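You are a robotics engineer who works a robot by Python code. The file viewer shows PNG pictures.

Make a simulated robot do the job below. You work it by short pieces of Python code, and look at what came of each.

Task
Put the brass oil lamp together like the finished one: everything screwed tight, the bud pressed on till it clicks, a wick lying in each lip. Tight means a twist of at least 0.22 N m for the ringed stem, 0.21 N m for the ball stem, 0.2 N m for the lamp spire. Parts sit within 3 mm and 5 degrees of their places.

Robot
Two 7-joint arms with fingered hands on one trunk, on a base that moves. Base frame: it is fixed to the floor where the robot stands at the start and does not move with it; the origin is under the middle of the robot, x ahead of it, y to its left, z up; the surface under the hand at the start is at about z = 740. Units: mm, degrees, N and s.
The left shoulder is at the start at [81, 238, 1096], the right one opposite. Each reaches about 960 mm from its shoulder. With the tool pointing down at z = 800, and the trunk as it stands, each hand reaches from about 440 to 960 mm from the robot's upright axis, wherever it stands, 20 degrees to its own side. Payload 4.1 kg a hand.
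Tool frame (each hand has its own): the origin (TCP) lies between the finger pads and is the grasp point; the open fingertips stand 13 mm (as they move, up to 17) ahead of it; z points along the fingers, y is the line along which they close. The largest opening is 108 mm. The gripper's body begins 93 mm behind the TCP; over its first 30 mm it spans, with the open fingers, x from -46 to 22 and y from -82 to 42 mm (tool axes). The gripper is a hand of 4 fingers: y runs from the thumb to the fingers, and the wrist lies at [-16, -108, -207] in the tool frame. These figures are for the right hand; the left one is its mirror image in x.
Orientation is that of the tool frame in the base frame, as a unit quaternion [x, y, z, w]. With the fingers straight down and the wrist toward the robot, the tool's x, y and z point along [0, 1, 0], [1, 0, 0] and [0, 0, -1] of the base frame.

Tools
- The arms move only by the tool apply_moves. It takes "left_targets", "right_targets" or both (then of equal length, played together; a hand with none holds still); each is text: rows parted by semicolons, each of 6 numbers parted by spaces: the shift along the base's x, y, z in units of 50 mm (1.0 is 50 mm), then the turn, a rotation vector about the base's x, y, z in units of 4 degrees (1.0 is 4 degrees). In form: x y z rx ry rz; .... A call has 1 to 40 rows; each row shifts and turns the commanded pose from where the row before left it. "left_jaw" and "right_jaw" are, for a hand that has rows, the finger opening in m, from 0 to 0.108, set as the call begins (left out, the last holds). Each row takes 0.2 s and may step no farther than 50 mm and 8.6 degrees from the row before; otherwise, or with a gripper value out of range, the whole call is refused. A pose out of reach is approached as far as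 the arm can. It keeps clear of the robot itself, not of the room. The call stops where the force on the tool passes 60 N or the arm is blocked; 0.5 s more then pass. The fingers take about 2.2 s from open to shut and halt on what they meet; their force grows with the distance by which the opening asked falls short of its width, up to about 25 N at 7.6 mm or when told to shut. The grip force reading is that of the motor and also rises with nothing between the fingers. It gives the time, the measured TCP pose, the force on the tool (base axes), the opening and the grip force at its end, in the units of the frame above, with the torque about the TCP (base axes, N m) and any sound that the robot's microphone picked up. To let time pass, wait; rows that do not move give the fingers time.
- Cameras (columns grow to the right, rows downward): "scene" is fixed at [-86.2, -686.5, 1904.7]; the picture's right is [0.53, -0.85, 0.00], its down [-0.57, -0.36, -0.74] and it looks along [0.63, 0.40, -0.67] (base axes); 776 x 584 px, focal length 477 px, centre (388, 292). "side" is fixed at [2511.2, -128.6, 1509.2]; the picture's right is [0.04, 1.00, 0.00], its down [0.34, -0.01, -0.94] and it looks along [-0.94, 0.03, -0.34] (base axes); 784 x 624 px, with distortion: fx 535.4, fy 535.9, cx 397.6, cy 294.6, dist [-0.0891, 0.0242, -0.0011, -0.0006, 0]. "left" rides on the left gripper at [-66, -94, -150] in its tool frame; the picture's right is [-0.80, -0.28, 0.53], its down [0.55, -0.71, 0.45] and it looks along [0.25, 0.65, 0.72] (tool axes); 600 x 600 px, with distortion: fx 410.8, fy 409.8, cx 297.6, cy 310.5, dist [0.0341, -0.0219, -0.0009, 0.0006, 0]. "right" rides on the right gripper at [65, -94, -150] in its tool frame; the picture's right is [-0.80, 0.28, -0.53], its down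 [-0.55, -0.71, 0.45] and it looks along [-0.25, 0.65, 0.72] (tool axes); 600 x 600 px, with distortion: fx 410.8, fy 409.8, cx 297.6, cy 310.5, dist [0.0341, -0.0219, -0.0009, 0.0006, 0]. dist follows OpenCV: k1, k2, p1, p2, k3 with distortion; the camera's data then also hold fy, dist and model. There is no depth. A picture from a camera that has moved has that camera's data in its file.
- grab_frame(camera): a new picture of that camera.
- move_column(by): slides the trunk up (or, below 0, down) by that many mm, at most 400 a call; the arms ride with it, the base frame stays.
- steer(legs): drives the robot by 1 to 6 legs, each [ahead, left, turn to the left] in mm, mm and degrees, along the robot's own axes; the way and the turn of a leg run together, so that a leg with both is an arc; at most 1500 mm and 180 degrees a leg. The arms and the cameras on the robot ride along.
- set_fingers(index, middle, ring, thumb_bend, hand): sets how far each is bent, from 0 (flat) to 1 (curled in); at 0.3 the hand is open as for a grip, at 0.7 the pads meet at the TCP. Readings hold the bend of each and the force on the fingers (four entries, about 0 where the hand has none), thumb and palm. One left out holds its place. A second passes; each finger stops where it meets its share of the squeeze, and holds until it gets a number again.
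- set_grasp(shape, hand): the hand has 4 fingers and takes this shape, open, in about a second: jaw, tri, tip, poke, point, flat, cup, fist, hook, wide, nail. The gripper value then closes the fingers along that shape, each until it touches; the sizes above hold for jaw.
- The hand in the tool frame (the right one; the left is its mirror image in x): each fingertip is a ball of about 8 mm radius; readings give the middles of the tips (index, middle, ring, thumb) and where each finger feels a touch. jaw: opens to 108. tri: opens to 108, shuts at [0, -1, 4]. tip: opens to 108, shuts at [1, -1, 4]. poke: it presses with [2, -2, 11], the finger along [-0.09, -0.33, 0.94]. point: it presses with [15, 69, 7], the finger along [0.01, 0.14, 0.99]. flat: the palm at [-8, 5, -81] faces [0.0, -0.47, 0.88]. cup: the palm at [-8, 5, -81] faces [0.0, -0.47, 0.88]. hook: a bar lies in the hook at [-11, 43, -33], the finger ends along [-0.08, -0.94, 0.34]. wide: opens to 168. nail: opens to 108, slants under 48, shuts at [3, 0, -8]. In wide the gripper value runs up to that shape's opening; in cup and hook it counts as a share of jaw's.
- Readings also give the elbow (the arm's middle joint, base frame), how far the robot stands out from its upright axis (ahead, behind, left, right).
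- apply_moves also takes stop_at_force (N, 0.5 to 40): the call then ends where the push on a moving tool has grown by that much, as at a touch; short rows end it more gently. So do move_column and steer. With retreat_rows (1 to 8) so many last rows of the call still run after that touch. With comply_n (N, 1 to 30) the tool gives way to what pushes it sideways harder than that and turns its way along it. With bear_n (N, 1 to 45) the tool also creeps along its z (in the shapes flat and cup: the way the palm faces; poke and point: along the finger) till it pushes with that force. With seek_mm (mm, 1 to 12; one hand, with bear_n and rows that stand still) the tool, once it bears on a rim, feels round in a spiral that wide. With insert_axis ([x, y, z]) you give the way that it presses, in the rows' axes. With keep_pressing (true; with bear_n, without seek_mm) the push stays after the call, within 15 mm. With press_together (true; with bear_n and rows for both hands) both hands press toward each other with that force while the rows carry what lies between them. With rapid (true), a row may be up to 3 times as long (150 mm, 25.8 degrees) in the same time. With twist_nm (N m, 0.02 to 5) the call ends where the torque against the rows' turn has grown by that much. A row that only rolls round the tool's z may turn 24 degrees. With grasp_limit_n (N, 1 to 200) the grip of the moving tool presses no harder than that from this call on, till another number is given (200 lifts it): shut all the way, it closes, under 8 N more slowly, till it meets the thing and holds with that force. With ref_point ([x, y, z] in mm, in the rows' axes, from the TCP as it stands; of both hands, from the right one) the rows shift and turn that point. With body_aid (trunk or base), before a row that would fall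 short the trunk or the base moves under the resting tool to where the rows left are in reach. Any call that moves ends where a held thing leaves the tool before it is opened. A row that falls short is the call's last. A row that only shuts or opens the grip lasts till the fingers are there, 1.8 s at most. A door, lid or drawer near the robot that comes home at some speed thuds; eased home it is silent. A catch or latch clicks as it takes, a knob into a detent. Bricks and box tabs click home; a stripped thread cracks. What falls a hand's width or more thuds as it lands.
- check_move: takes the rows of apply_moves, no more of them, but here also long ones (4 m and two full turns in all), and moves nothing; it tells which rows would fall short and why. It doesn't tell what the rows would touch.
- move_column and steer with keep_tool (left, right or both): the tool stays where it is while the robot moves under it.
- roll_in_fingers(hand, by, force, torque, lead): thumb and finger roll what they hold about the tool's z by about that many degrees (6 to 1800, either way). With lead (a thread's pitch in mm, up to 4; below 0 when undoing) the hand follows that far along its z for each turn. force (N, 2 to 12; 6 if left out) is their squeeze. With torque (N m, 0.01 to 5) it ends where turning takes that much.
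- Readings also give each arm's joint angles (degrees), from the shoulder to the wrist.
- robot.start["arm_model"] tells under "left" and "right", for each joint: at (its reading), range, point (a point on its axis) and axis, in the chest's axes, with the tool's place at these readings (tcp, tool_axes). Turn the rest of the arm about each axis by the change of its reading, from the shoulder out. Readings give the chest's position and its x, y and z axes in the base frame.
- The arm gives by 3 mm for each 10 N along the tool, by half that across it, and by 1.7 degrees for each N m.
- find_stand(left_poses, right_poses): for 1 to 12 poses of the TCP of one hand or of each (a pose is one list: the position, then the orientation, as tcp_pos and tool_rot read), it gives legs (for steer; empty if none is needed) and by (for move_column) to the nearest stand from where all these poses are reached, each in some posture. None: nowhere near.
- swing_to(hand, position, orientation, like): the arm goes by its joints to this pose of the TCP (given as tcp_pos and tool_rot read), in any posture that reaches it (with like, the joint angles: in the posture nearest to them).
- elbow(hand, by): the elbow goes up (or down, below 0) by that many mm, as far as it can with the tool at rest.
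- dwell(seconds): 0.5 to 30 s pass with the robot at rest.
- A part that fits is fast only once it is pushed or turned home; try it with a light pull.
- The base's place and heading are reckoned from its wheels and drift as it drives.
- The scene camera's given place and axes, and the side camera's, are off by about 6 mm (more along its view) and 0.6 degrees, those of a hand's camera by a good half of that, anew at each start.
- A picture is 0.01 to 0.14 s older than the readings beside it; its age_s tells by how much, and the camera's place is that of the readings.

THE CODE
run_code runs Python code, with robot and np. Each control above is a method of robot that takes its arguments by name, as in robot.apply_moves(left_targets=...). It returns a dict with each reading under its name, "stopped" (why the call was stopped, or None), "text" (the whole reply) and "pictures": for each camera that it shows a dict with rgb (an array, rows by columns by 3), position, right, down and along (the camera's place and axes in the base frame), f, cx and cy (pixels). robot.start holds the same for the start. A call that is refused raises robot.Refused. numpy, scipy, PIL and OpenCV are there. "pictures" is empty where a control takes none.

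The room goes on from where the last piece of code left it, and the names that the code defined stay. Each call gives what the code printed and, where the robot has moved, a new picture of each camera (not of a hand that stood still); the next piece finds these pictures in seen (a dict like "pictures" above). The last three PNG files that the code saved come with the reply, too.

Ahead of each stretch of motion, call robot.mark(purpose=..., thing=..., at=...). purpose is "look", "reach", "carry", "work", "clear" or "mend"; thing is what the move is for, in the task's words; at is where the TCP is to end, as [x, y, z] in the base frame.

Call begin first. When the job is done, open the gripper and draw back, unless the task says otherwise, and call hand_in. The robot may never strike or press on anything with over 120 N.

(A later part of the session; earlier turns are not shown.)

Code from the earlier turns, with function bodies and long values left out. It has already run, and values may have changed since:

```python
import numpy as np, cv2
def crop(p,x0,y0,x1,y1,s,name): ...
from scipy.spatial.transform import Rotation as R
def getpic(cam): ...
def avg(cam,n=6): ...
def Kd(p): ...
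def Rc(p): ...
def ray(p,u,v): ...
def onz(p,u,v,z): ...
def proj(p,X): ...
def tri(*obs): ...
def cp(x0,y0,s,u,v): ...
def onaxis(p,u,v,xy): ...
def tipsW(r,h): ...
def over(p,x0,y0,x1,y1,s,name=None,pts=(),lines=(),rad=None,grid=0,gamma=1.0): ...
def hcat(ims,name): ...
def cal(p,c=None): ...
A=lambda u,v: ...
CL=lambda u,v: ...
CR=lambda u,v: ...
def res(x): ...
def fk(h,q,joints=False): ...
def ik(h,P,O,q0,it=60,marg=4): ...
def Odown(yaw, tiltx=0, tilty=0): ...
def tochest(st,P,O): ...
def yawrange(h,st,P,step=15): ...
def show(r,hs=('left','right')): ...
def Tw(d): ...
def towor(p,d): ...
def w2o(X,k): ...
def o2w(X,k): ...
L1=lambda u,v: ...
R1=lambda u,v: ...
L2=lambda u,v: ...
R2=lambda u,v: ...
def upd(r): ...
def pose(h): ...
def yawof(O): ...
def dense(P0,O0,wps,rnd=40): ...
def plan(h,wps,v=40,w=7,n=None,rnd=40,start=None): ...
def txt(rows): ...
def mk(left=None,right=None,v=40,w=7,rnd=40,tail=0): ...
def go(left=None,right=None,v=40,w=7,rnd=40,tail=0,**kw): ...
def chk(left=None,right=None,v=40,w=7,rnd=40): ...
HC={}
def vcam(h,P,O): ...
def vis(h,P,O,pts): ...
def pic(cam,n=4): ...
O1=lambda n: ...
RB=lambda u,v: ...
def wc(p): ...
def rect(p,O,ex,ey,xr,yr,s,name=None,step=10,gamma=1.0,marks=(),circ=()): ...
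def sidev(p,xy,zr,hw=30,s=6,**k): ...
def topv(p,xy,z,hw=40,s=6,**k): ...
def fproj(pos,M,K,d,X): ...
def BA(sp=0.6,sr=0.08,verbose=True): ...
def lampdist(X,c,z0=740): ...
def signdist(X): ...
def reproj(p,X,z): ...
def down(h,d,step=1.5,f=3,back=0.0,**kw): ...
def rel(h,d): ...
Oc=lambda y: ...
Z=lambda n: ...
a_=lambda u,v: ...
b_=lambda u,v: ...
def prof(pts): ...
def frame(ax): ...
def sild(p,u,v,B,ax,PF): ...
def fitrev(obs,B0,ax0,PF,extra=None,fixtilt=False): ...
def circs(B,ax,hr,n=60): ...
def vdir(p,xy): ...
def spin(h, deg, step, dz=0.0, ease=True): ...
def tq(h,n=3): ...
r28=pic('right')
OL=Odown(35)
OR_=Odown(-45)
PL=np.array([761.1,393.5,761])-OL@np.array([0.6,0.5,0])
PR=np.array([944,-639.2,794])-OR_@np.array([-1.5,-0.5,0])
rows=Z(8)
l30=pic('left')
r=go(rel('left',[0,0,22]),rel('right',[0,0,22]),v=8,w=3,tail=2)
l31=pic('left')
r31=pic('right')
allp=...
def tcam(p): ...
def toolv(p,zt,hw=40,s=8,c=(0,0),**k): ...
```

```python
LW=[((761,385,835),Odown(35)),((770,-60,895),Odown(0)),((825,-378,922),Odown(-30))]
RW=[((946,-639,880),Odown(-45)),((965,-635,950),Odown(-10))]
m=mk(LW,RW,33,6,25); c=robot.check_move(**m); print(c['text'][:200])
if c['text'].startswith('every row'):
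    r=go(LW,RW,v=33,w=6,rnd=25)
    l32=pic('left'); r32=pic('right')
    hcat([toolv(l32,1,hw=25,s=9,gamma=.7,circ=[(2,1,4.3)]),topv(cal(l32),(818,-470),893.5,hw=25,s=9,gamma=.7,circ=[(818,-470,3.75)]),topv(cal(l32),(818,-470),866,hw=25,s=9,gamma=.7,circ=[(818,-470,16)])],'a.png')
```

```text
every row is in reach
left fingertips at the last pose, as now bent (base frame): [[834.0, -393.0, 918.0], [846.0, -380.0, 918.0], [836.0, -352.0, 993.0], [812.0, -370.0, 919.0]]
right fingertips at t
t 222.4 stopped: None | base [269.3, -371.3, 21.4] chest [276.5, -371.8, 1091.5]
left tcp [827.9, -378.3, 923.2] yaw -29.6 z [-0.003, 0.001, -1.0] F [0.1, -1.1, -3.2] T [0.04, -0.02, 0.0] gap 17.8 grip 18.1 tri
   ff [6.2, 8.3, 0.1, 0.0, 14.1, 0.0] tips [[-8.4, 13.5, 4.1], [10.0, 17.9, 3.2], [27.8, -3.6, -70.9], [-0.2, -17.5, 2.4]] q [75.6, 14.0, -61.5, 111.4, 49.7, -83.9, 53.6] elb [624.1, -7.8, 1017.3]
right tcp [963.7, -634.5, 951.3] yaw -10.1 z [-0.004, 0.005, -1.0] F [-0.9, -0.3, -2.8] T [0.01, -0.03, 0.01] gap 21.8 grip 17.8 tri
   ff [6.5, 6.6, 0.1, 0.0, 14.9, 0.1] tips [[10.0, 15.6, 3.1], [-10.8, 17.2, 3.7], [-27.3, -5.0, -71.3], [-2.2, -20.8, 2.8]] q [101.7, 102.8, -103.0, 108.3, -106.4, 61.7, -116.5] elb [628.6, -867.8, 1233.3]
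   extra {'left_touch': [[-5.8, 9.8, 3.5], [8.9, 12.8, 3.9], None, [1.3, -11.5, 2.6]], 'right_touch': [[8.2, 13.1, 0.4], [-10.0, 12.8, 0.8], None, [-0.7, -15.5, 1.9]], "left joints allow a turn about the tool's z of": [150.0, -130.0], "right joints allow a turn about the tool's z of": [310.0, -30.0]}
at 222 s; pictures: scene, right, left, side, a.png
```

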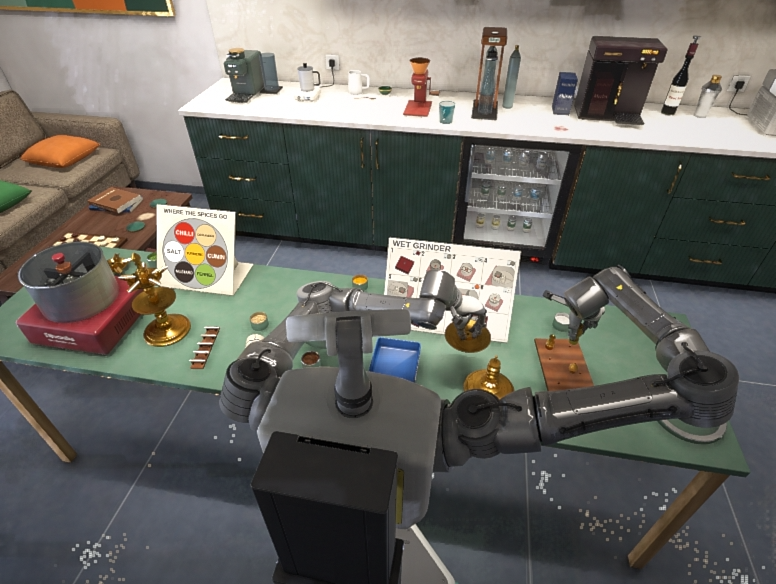

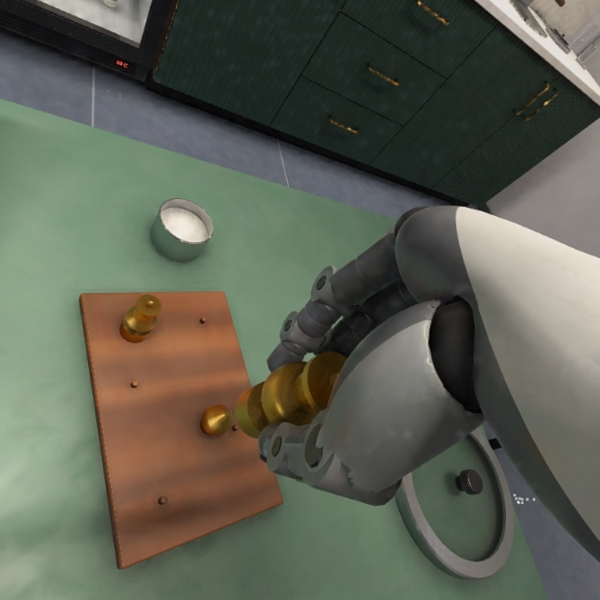

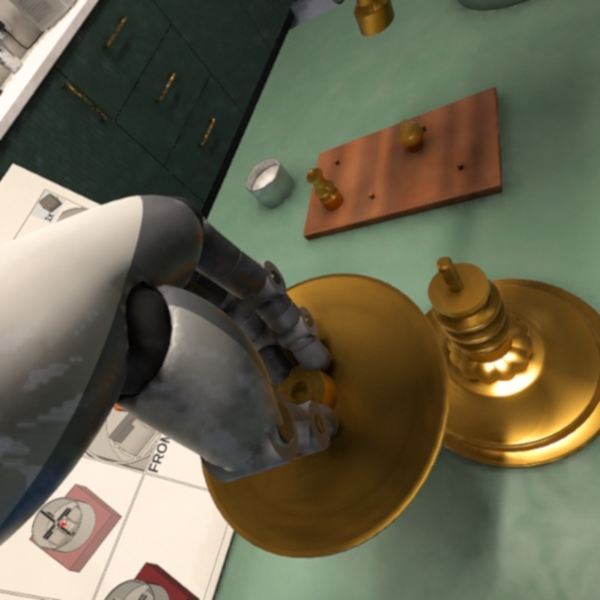

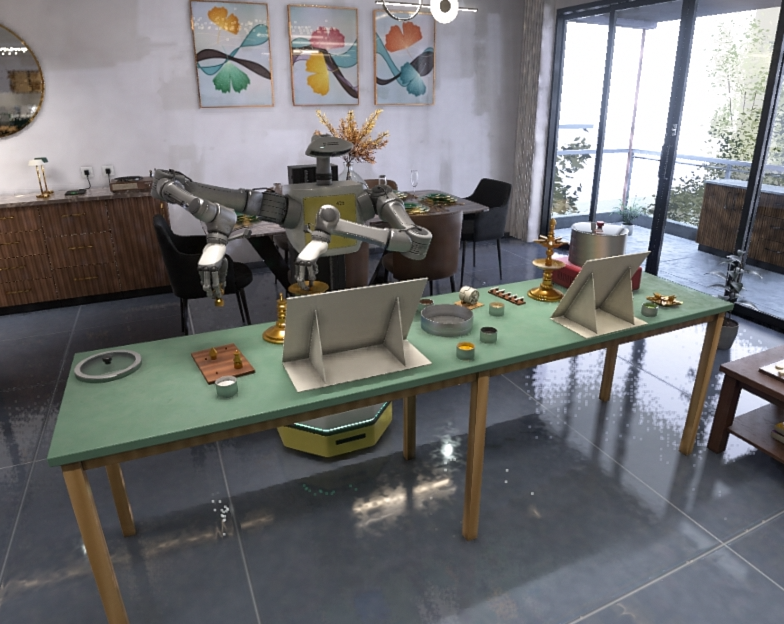

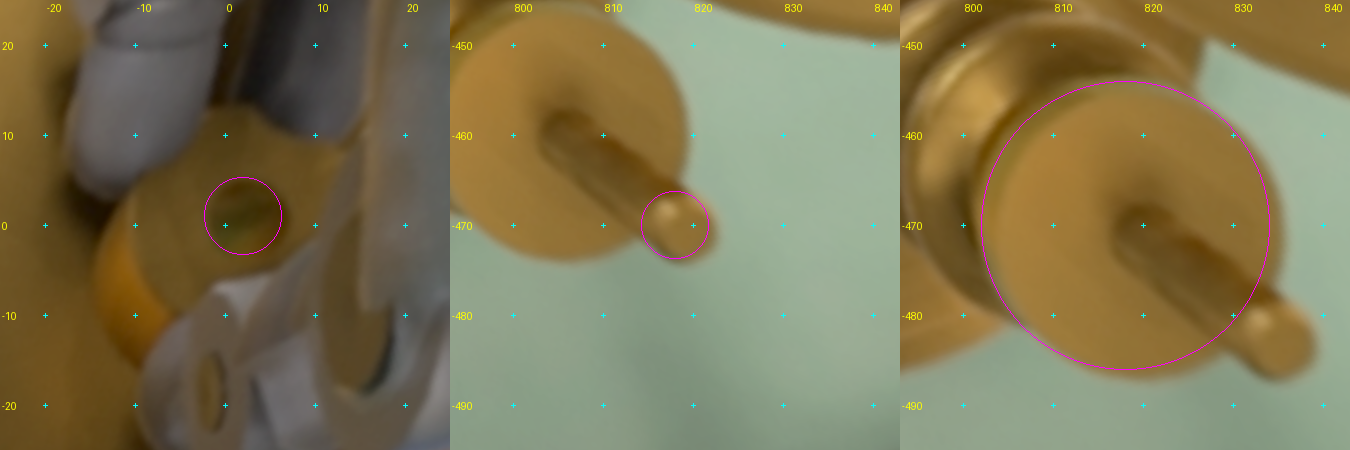

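```python
def t2w(p,Xt):
    M=Rc(p); O=M.T@HC[p['cam']][1]; return np.array(p['position'])+O@(np.array(Xt,float)-HC[p['cam']][0])
H=t2w(l32,(2.2,0.7,1)); print('hole',H)
d=np.array([819.4,-471.0,893.5+16+4])-H; print(d)
P,O=pose('left')
robot.mark(purpose='carry',thing='drip dish',at=[817,-472,884])
r=go([(P+d+[0,2,7],O),(P+d,O)],v=20,w=3,rnd=5)
r=down('left',14,1.2,3.0)
```

```text
hole [ 828.9 -376.8  922.6]
[ -9.5 -94.2  -9.1]
t 224.3 stopped: None | base [269.3, -371.3, 21.4] chest [276.9, -372.6, 1091.3]
left tcp [816.3, -474.5, 913.1] yaw -29.6 z [-0.003, 0.001, -1.0] F [0.1, -0.7, -3.4] T [0.0, -0.03, 0.0] gap 17.4 grip 18.0 tri
   ff [5.8, 9.0, 0.0, 0.0, 13.6, 0.0] tips [[-8.4, 13.5, 4.1], [9.7, 17.5, 4.3], [27.8, -3.6, -70.9], [-0.2, -17.5, 2.4]] q [79.1, 2.0, -64.9, 103.2, 45.8, -84.4, 58.8] elb [642.1, -87.4, 1017.7]
   extra {'left_touch': [[-6.3, 9.3, 4.3], [8.2, 13.4, 5.0], None, [1.3, -10.6, 3.5]], 'right_touch': [[8.4, 13.5, 0.1], [-8.8, 13.0, 1.3], None, [-1.0, -16.0, 2.1]], "left joints allow a turn about the tool's z of": [120.0, -90.0]}
t 225.7 stopped: stopped in row 4 (left hand): the force on the tool changed by as much as was asked; the commanded pose now lies on the row's line, as far along as the tool got | base [269.3, -371.3, 21.4] chest [277.2, -372.2, 1090.4]
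left tcp [816.6, -473.7, 909.7] yaw -29.6 z [-0.003, 0.001, -1.0] F [-1.5, 1.2, -4.7] T [0.01, -0.01, 0.03] gap 17.9 grip 17.9 tri
   ff [5.3, 8.9, 0.1, 0.0, 14.9, 0.0] tips [[-8.0, 13.4, 4.1], [8.9, 17.1, 4.4], [27.8, -3.6, -70.9], [-0.2, -17.5, 2.4]] q [79.6, 2.3, -65.6, 103.1, 46.2, -83.7, 59.2] elb [645.3, -87.0, 1019.8]
   extra {'left_touch': [[-5.2, 9.4, 3.3], [8.2, 12.7, 4.2], None, [1.7, -12.5, 2.6]], 'right_touch': [[7.8, 13.1, 0.4], [-8.4, 13.4, 1.3], None, [-1.3, -16.1, 2.6]], "left joints allow a turn about the tool's z of": [120.0, -90.0], 'stopped in row 4 (left hand)': "the force on the tool changed by as much as was asked; the commanded pose now lies on the row's line, as far along as the tool got"}
at 226 s; pictures: scene, left, side
```

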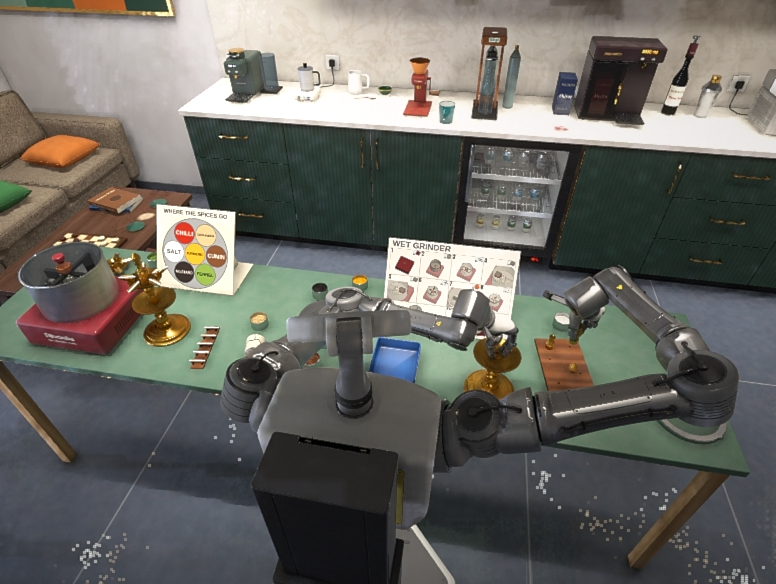

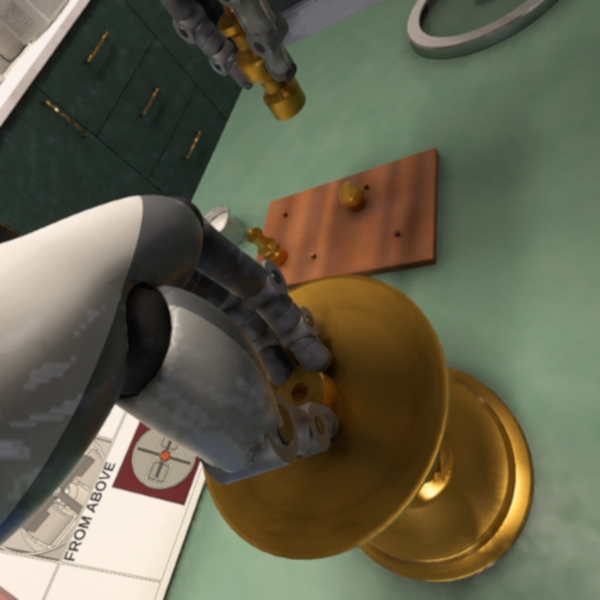

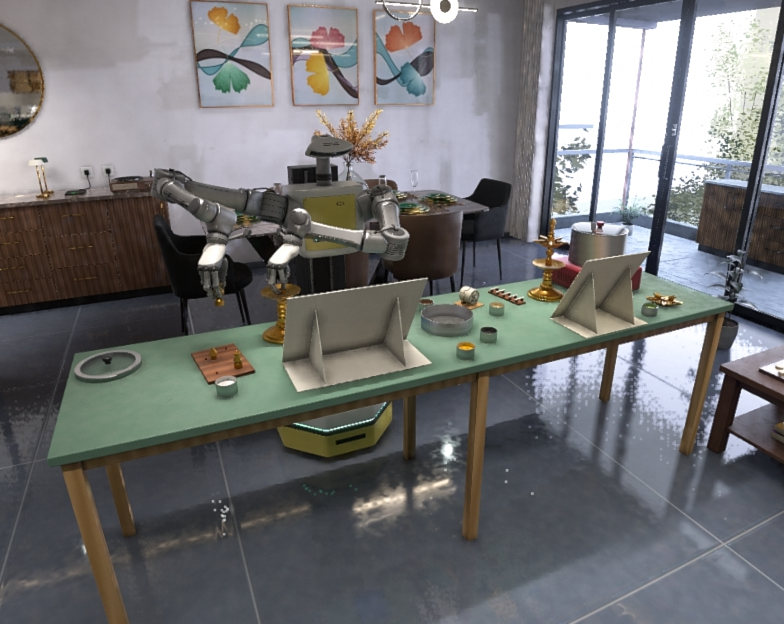

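```python
rows=[[-0.7/50,0.55/50,-0.5/50,0,0,0]]+[[0,0,-1.5/50,0,0,0]]*4+[[0,0,-3/50,0,0,0]]*6+[[0,0,-1.2/50,0,0,0]]*6
r=upd(robot.apply_moves(left_targets=txt(rows),stop_at_force=5.5)); show(r,['left'])
l33=pic('left'); toolv(l33,1,hw=25,s=12,gamma=.7,circ=[(2,1,4.3)],name='a.png')
```

```text
t 229.4 stopped: stopped in row 16 (left hand): the force on the tool changed by as much as was asked; the commanded pose now lies on the row's line, as far along as the tool got | base [269.3, -371.3, 21.4] chest [277.1, -372.2, 1090.4]
left tcp [817.0, -473.4, 885.2] yaw -29.6 z [-0.003, 0.001, -1.0] F [-0.4, 0.6, -1.9] T [-0.01, -0.02, -0.02] gap 18.5 grip 18.2 tri
   ff [5.0, 10.0, 0.0, 0.0, 15.4, 0.1] tips [[-9.9, 12.5, 2.7], [10.5, 17.3, 3.0], [27.8, -3.6, -70.9], [-0.2, -17.5, 2.4]] q [77.3, 2.2, -67.8, 102.9, 43.7, -82.2, 59.3] elb [640.7, -84.4, 1002.5]
   extra {'left_touch': [[-6.5, 7.3, 3.3], [9.3, 12.5, 2.5], None, [1.5, -12.2, 2.7]], 'right_touch': [[7.9, 13.2, 0.3], [-7.8, 12.7, 0.7], None, [-1.6, -16.5, 2.4]], "left joints allow a turn about the tool's z of": [120.0, -90.0], 'stopped in row 16 (left hand)': "the force on the tool changed by as much as was asked; the commanded pose now lies on the row's line, as far along as the tool got"}
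at 229 s; pictures: scene, left, side, a.png
```

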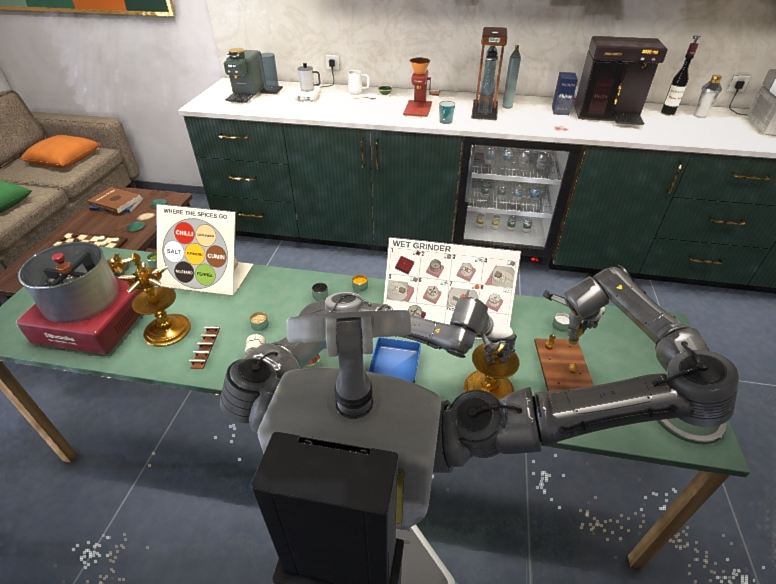

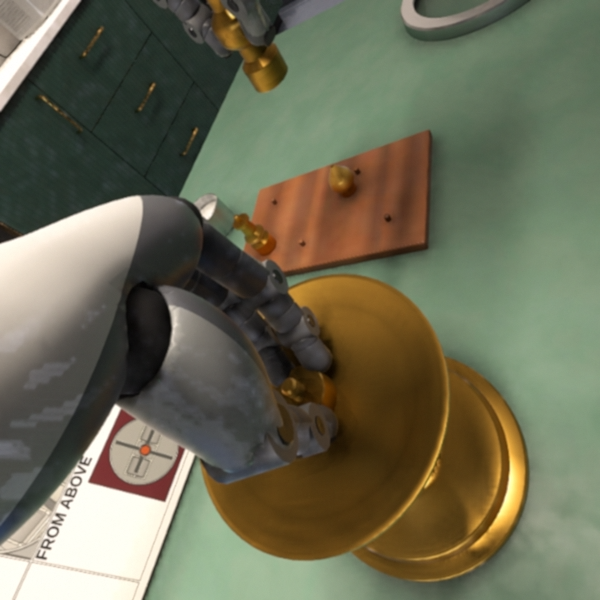

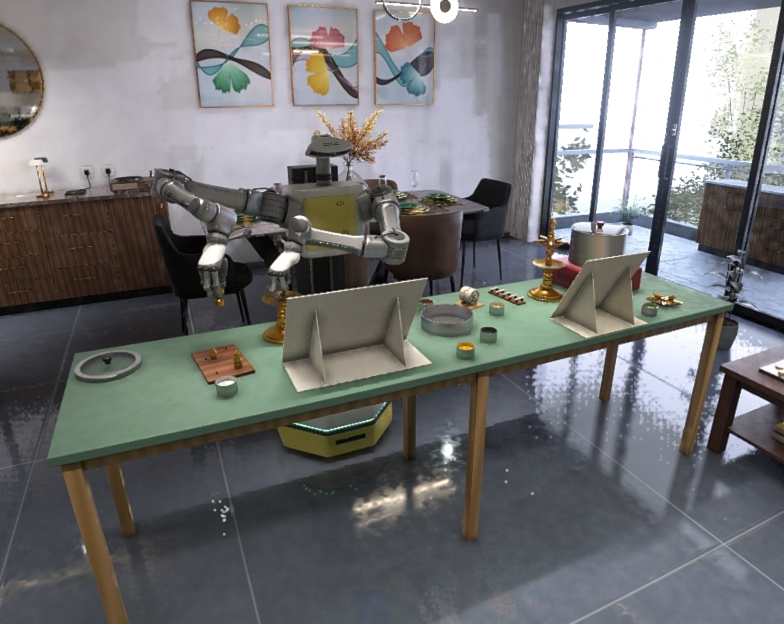

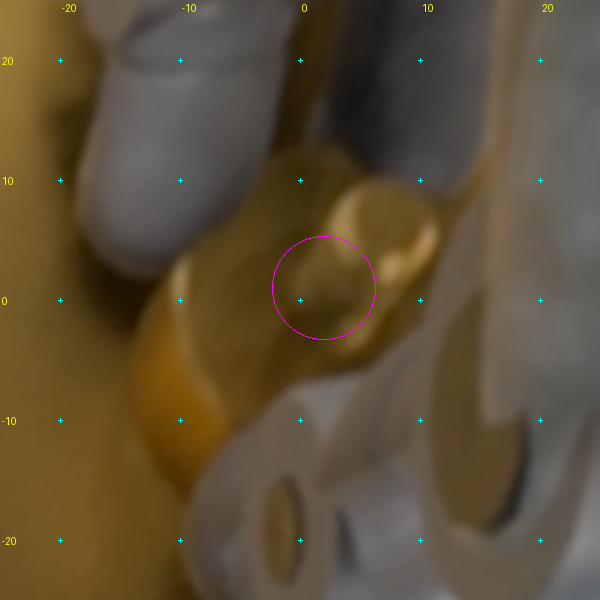

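```python
r33=pic('right')
hcat([over(cal(l33),190,0,310,110,6,grid=10,gamma=.8),over(cal(r33),220,335,360,460,5.3,grid=10,gamma=.7)],'a.png')
robot.mark(purpose='clear',thing='drip dish',at=[800,-245,895])
P,O=pose('left')
rows=np.vstack([np.zeros((3,6)),plan('left',[(P+[0,0,42],O),((812,-370,930),Odown(-45)),((800,-245,895),Odown(-60))],v=40,rnd=15)])
r=upd(robot.apply_moves(left_targets=txt(rows),left_jaw=0.040)); show(r,['left'])
l34=pic('left')
sidev(cal(l34),(818.5,-470.3),(780,930),hw=75,s=6,step=10,gamma=.8,name='b.png')
```

```text
t 233.3 stopped: None | base [269.3, -371.3, 21.4] chest [276.4, -371.5, 1090.7]
left tcp [799.4, -241.1, 894.7] yaw -60.3 z [0.009, -0.004, -1.0] F [0.1, 0.4, -0.6] T [-0.02, -0.01, 0.0] gap 39.6 grip 0.1 tri
   ff [0.1, 0.0, 0.1, 0.0, 0.0, 0.0] tips [[-8.9, 28.1, 4.0], [9.5, 27.6, 4.0], [26.5, -7.5, -60.2], [2.3, -28.0, 3.3]] q [66.5, 33.8, -54.1, 117.4, 74.2, -70.5, 8.9] elb [555.1, 122.3, 999.9]
   extra {'right_touch': [[8.4, 13.2, -0.9], [-7.9, 12.4, 1.3], None, [-1.8, -16.6, 1.7]], "left joints allow a turn about the tool's z of": [180.0, -150.0]}
at 233 s; pictures: scene, left, side, a.png, b.png
```

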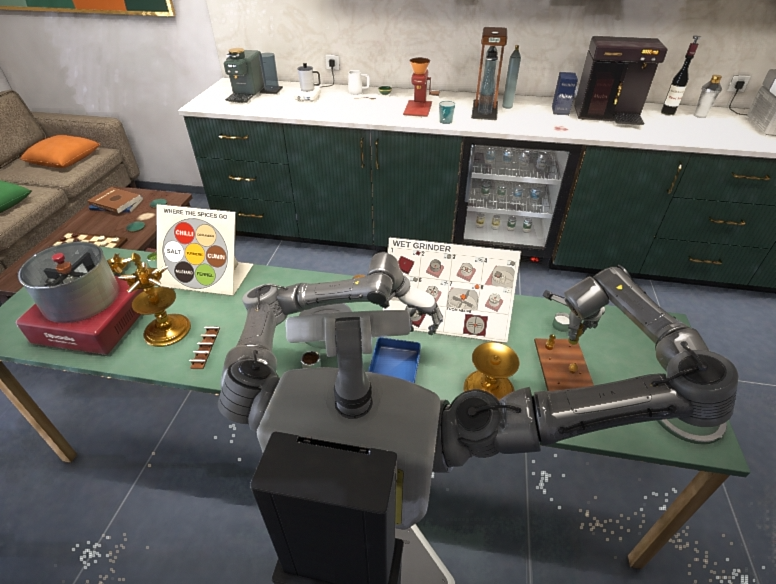

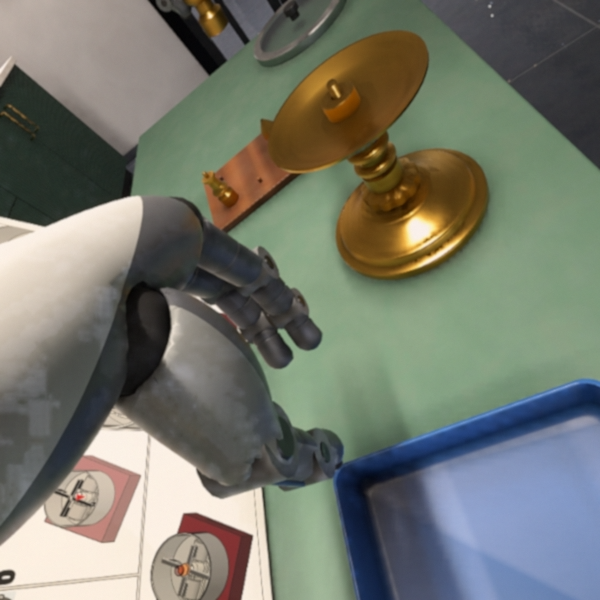

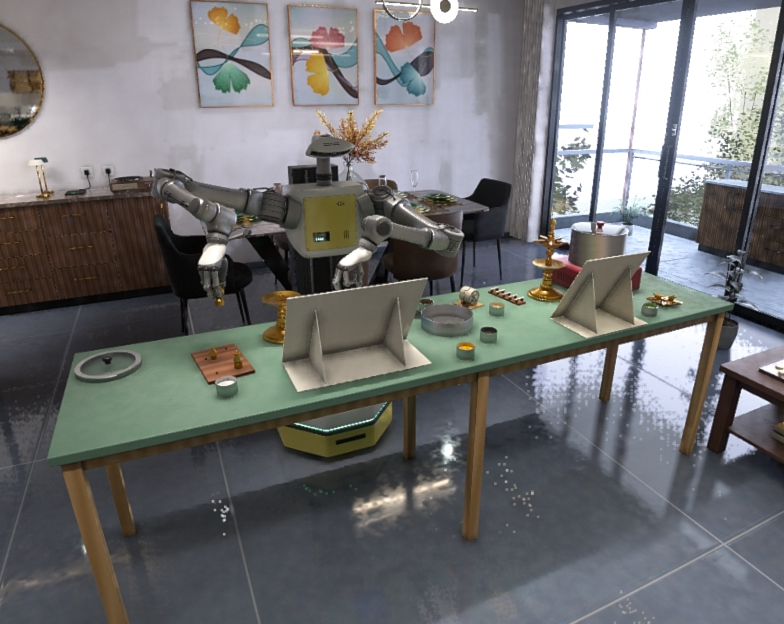

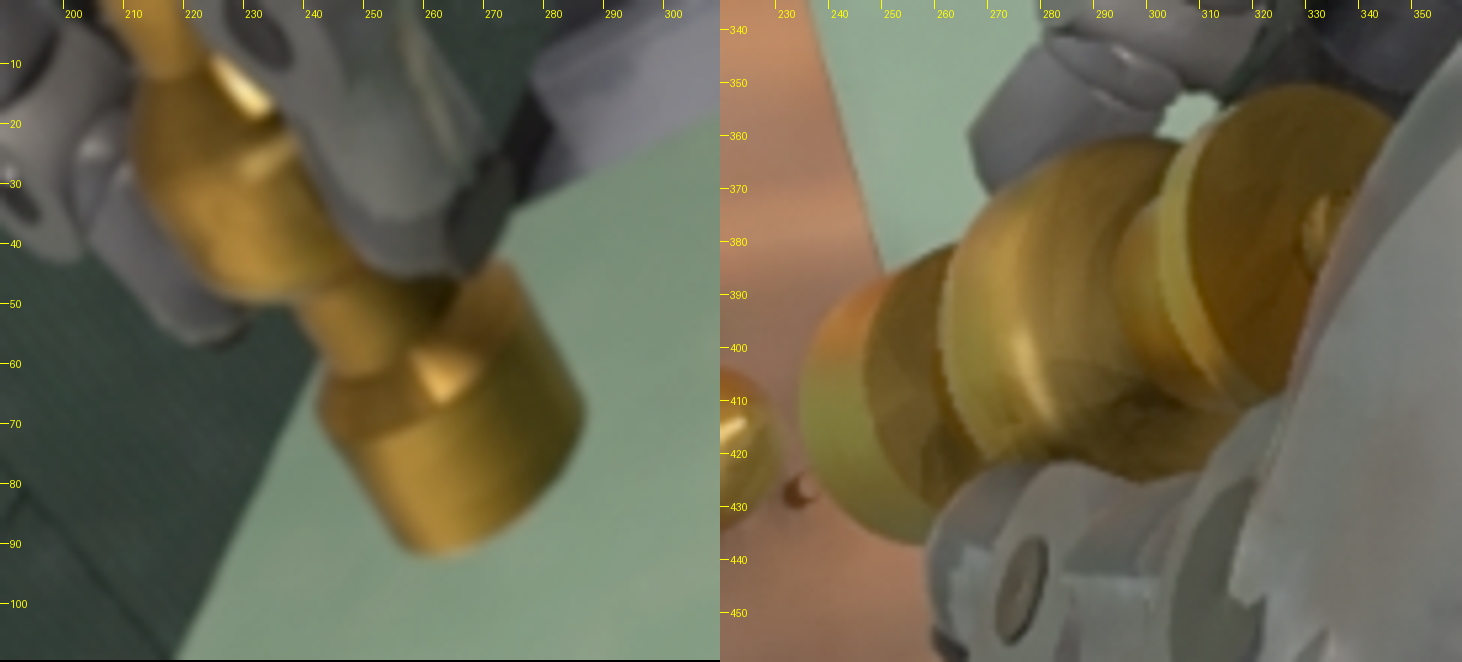

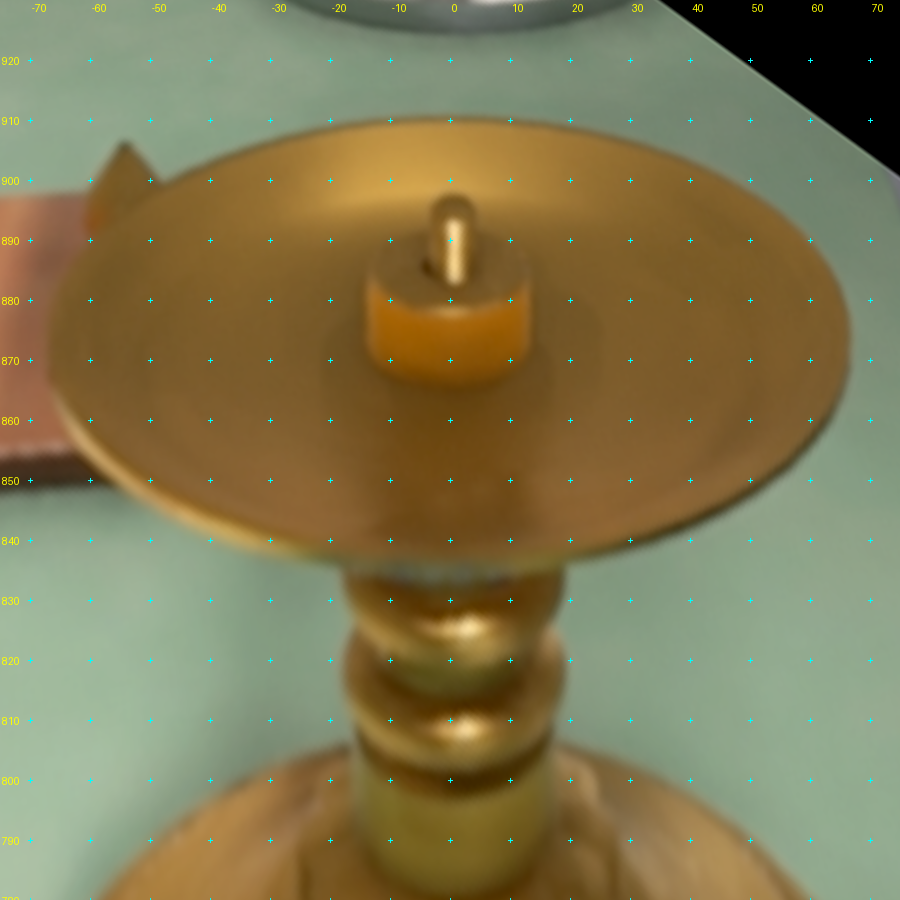

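```python
BALL=prof([(0,13.3),(16.5,13.3),(21.5,8.5),(28.5,8.5),(33,13.3),(41,15.6),(49,13.3),(53,8.5),(66,8.3),(67,12.8),(71.5,12.8),(71.51,3.75),(105,3.75),(106,3)])
cl,cr=cal(l33),cal(r33)
oL=[(cl,*cp(190,0,6,u,v)) for u,v in [(130,150),(160,225),(205,290),(317,405),(360,484),(400,548),(440,558),(500,535),(560,480),(587,415),(552,335),(516,268),(310,335),(115,45)]]
oR=[(cr,*cp(220,335,5.3,u-720,v)) for u,v in [(800,400),(815,325),(860,285),(820,480),(870,530),(915,545),(920,251),(1000,185),(1060,148),(1130,135),(1250,97),(1305,84),(1370,103)]]
P,O=r33['tcp']; P=t2w(r33,(0,0,0))
for ob in (oL+oR,oR):
    B,ax=fitrev(ob,P+[0,0,-43],(0,0,1),BALL,extra=(None if len(ob)>15 else lambda B,ax:[(B+ax*41-P)[2]+1.5]))
    print('bottom tool',O.T@(B-P),'grip tool',O.T@(B+ax*41-P),'axis tool',np.round(O.T@ax,3).tolist(),'axis world',np.round(ax,3).tolist())
    if len(ob)>15: B2,ax2=B,ax
cs=circs(B2,ax2,[(0,13.3),(16.5,13.3),(41,15.6),(71.5,12.8)])
hcat([over(cl,190,0,310,110,6,lines=cs),over(cr,220,335,360,460,5.3,lines=cs,gamma=.7)],'a.png')
```

```text
res [-0.  -0.3  1.1 -0.8 -0.2  0.2  0.  -0.1 -0.1 -0.1 -0.   0.2  0.2  0.5 -0.2  0.3 -0.1 -0.   0.1  0.2  0.  -0.1  0.1  0.9 -0.8 -0.2  0.2]
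bottom tool [ 0.4  4.4 37.4] grip tool [ 1.3 -2.  -3.1] axis tool [0.02, -0.155, -0.988] axis world [-0.145, 0.043, 0.988]
res [-0.4  0.1 -0.1 -0.1  0.2  0.4  0.1  0.3  0.3  1.1 -0.5 -0.3  0.1  0.1]
bottom tool [-0.6  6.4 42.1] grip tool [-0.9  1.4  1.4] axis tool [-0.008, -0.124, -0.992] axis world [-0.119, 0.009, 0.993]
at 233 s; pictures: a.png
```

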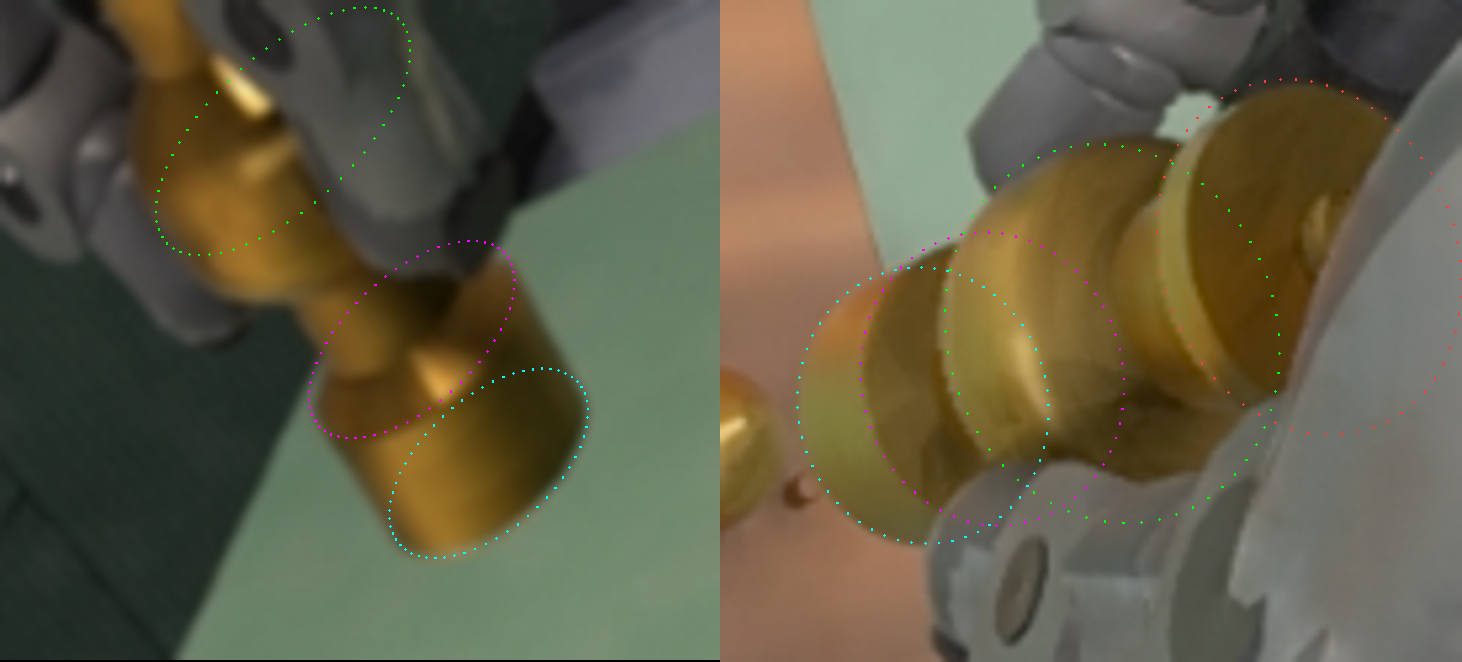

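```python
def upright(yaw,axt):
    O=Odown(yaw); a=O@(np.array(axt)/np.linalg.norm(axt)); v=np.cross(a,[0,0,1]); return R.from_rotvec(v/np.linalg.norm(v)*np.arcsin(np.linalg.norm(v))).as_matrix()@O
AXT=np.array([0.012,-0.145,-0.99]); BT=np.array([0.1,5,39]); OR_=upright(18,AXT)
STUD2=np.array([818.4,-470.4,895])
PR=STUD2+[0,0,7]-OR_@BT
robot.mark(purpose='carry',thing='ball stem',at=list(map(float,PR)))
RW=[(PR+[25,-28,18],OR_),(PR,OR_)]
c=robot.check_move(**mk(None,RW,32,6,20)); print(c['text'][:200])
if c['text'].startswith('every row'):
    r=go(right=RW,v=32,w=6,rnd=20)
    l35=pic('left'); r35=pic('right')
    print('right-dirs',vdir(cal(l35),STUD2).round(2).tolist(),vdir(cal(r35),STUD2).round(2).tolist())
    hcat([sidev(cal(l35),STUD2,(860,985),hw=35,s=8,step=5,gamma=.8),sidev(cal(r35),STUD2,(830,990),hw=35,s=6.3,step=5,gamma=.8)],'a.png')
```

```text
every row is in reach
right fingertips at the last pose, as now bent (base frame): [[831.0, -455.0, 935.0], [838.0, -473.0, 935.0], [833.0, -495.0, 1012.0], [800.0, -477.0, 942.0]]
t 235.6 stopped: None | base [269.3, -371.3, 21.4] chest [276.0, -371.3, 1090.6]
right tcp [820.3, -469.7, 943.0] yaw 18.1 z [-0.14, -0.034, -0.99] F [-0.6, -0.3, -2.1] T [-0.01, -0.01, 0.0] gap 21.9 grip 17.8 tri
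   ff [6.1, 6.6, 0.1, 0.0, 12.8, 0.1] tips [[10.0, 15.6, 3.1], [-8.6, 16.7, 3.9], [-27.3, -5.0, -71.3], [-0.5, -20.7, 2.1]] q [107.3, 92.8, -102.2, 127.9, -99.2, 61.7, -116.5] elb [677.8, -823.2, 1252.8]
   extra {'right_touch': [[8.1, 13.5, -1.2], [-7.9, 13.1, 1.3], None, [-1.4, -14.7, 1.9]], "right joints allow a turn about the tool's z of": [320.0, -30.0]}
right-dirs [-0.91, -0.41] [-0.41, -0.91]
at 236 s; pictures: scene, right, side, a.png
```

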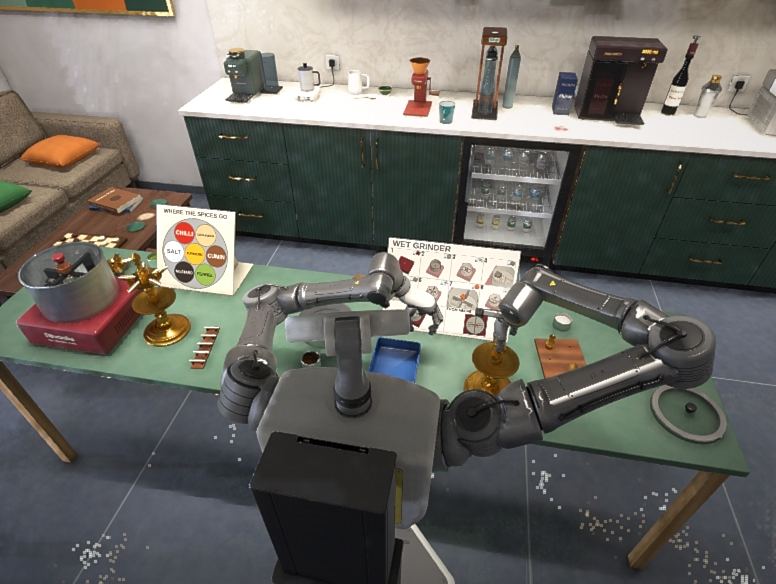

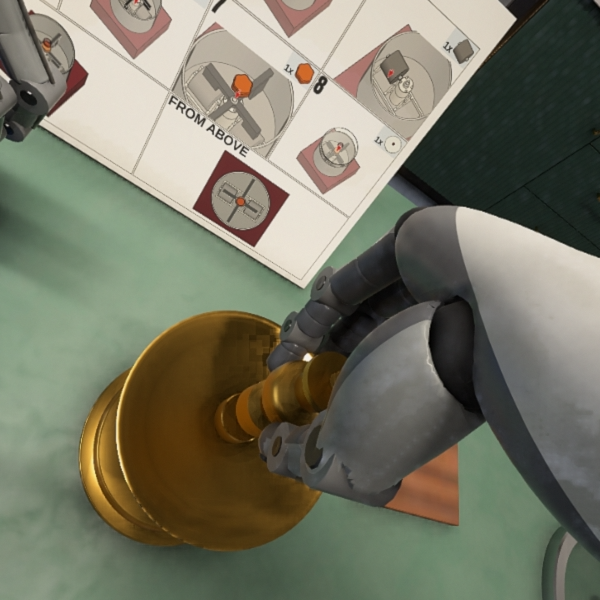

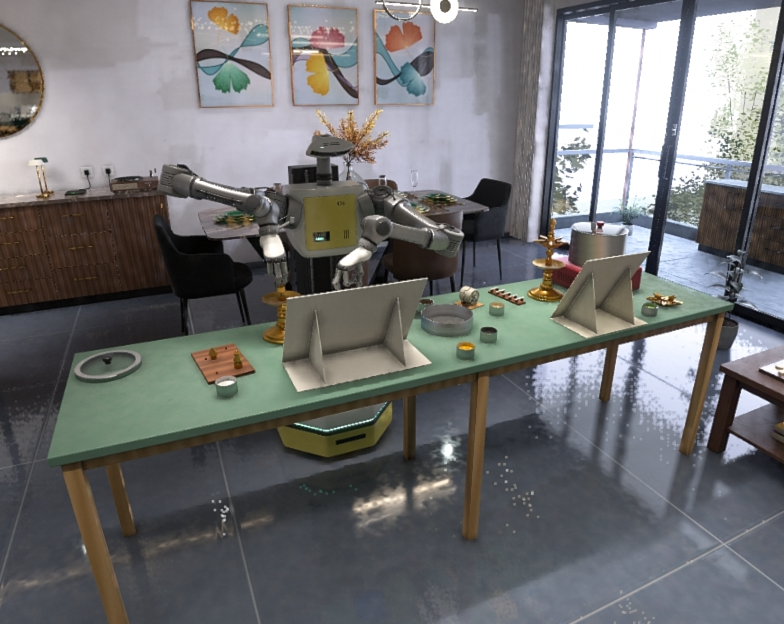

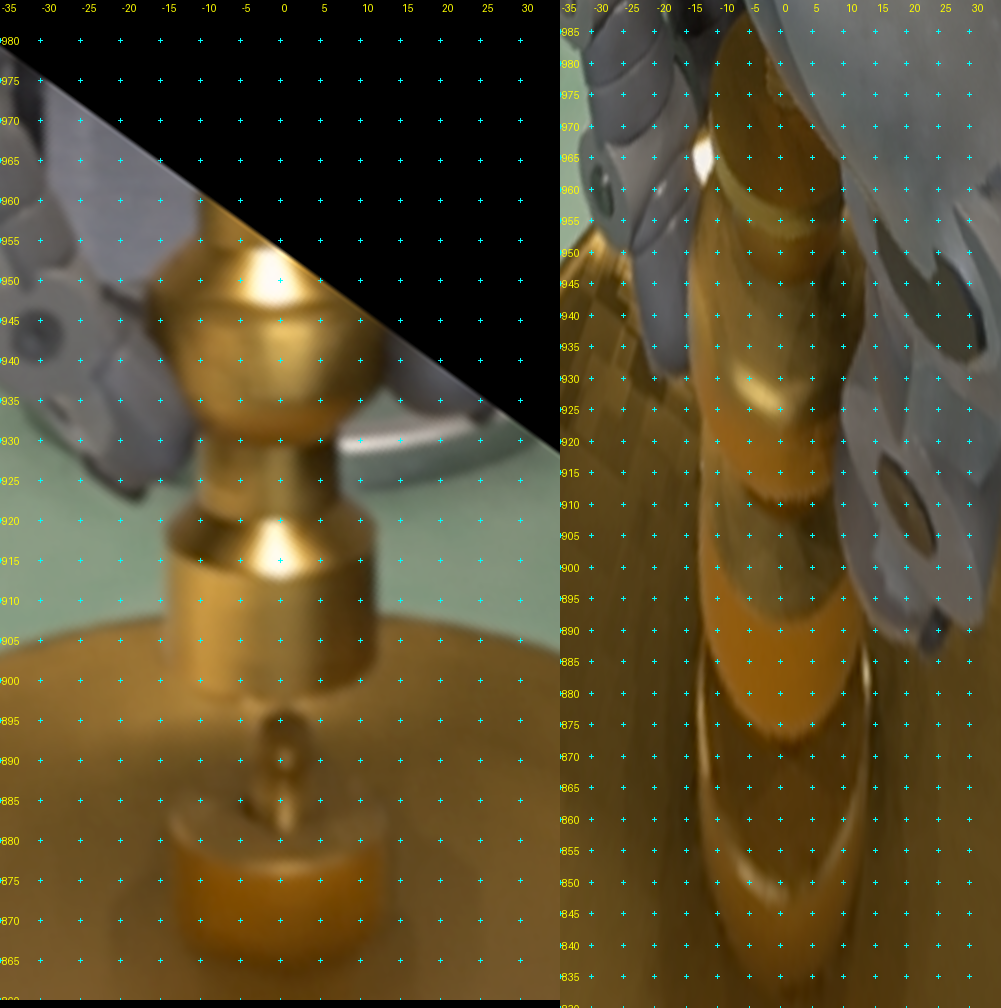

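```python
rows=[[-1.8/50,1.0/50,-2.5/50,0,0,0],[0,0,-2.5/50,0,0,0]]+[[0,0,-1.1/50,0,0,0]]*12
r=upd(robot.apply_moves(right_targets=txt(rows),stop_at_force=3.5)); show(r,['right'])
l36=pic('left'); r36=pic('right')
hcat([sidev(cal(l36),STUD2,(860,985),hw=35,s=8,step=5,gamma=.8),sidev(cal(r36),STUD2,(830,990),hw=35,s=6.3,step=5,gamma=.8)],'a.png')
```

```text
t 238.5 stopped: stopped in row 12 (right hand): the force on the tool changed by as much as was asked; the commanded pose now lies on the row's line, as far along as the tool got | base [269.3, -371.3, 21.4] chest [276.0, -371.4, 1090.5]
right tcp [817.0, -468.4, 927.5] yaw 18.2 z [-0.14, -0.034, -0.99] F [0.5, -0.1, -3.3] T [0.01, -0.02, -0.01] gap 22.8 grip 18.4 tri
   ff [6.2, 6.3, 0.1, 0.1, 13.7, 0.1] tips [[9.8, 14.8, 4.2], [-9.0, 16.2, 4.3], [-27.3, -5.0, -71.3], [-0.5, -20.7, 2.1]] q [105.6, 92.1, -102.5, 128.7, -101.5, 60.7, -114.5] elb [685.7, -820.4, 1247.5]
   extra {'right_touch': [[8.5, 11.7, -0.2], [-7.5, 11.9, 1.7], None, [-2.1, -15.9, -0.1]], "right joints allow a turn about the tool's z of": [320.0, -30.0], 'stopped in row 12 (right hand)': "the force on the tool changed by as much as was asked; the commanded pose now lies on the row's line, as far along as the tool got"}
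at 238 s; pictures: scene, right, side, a.png
```

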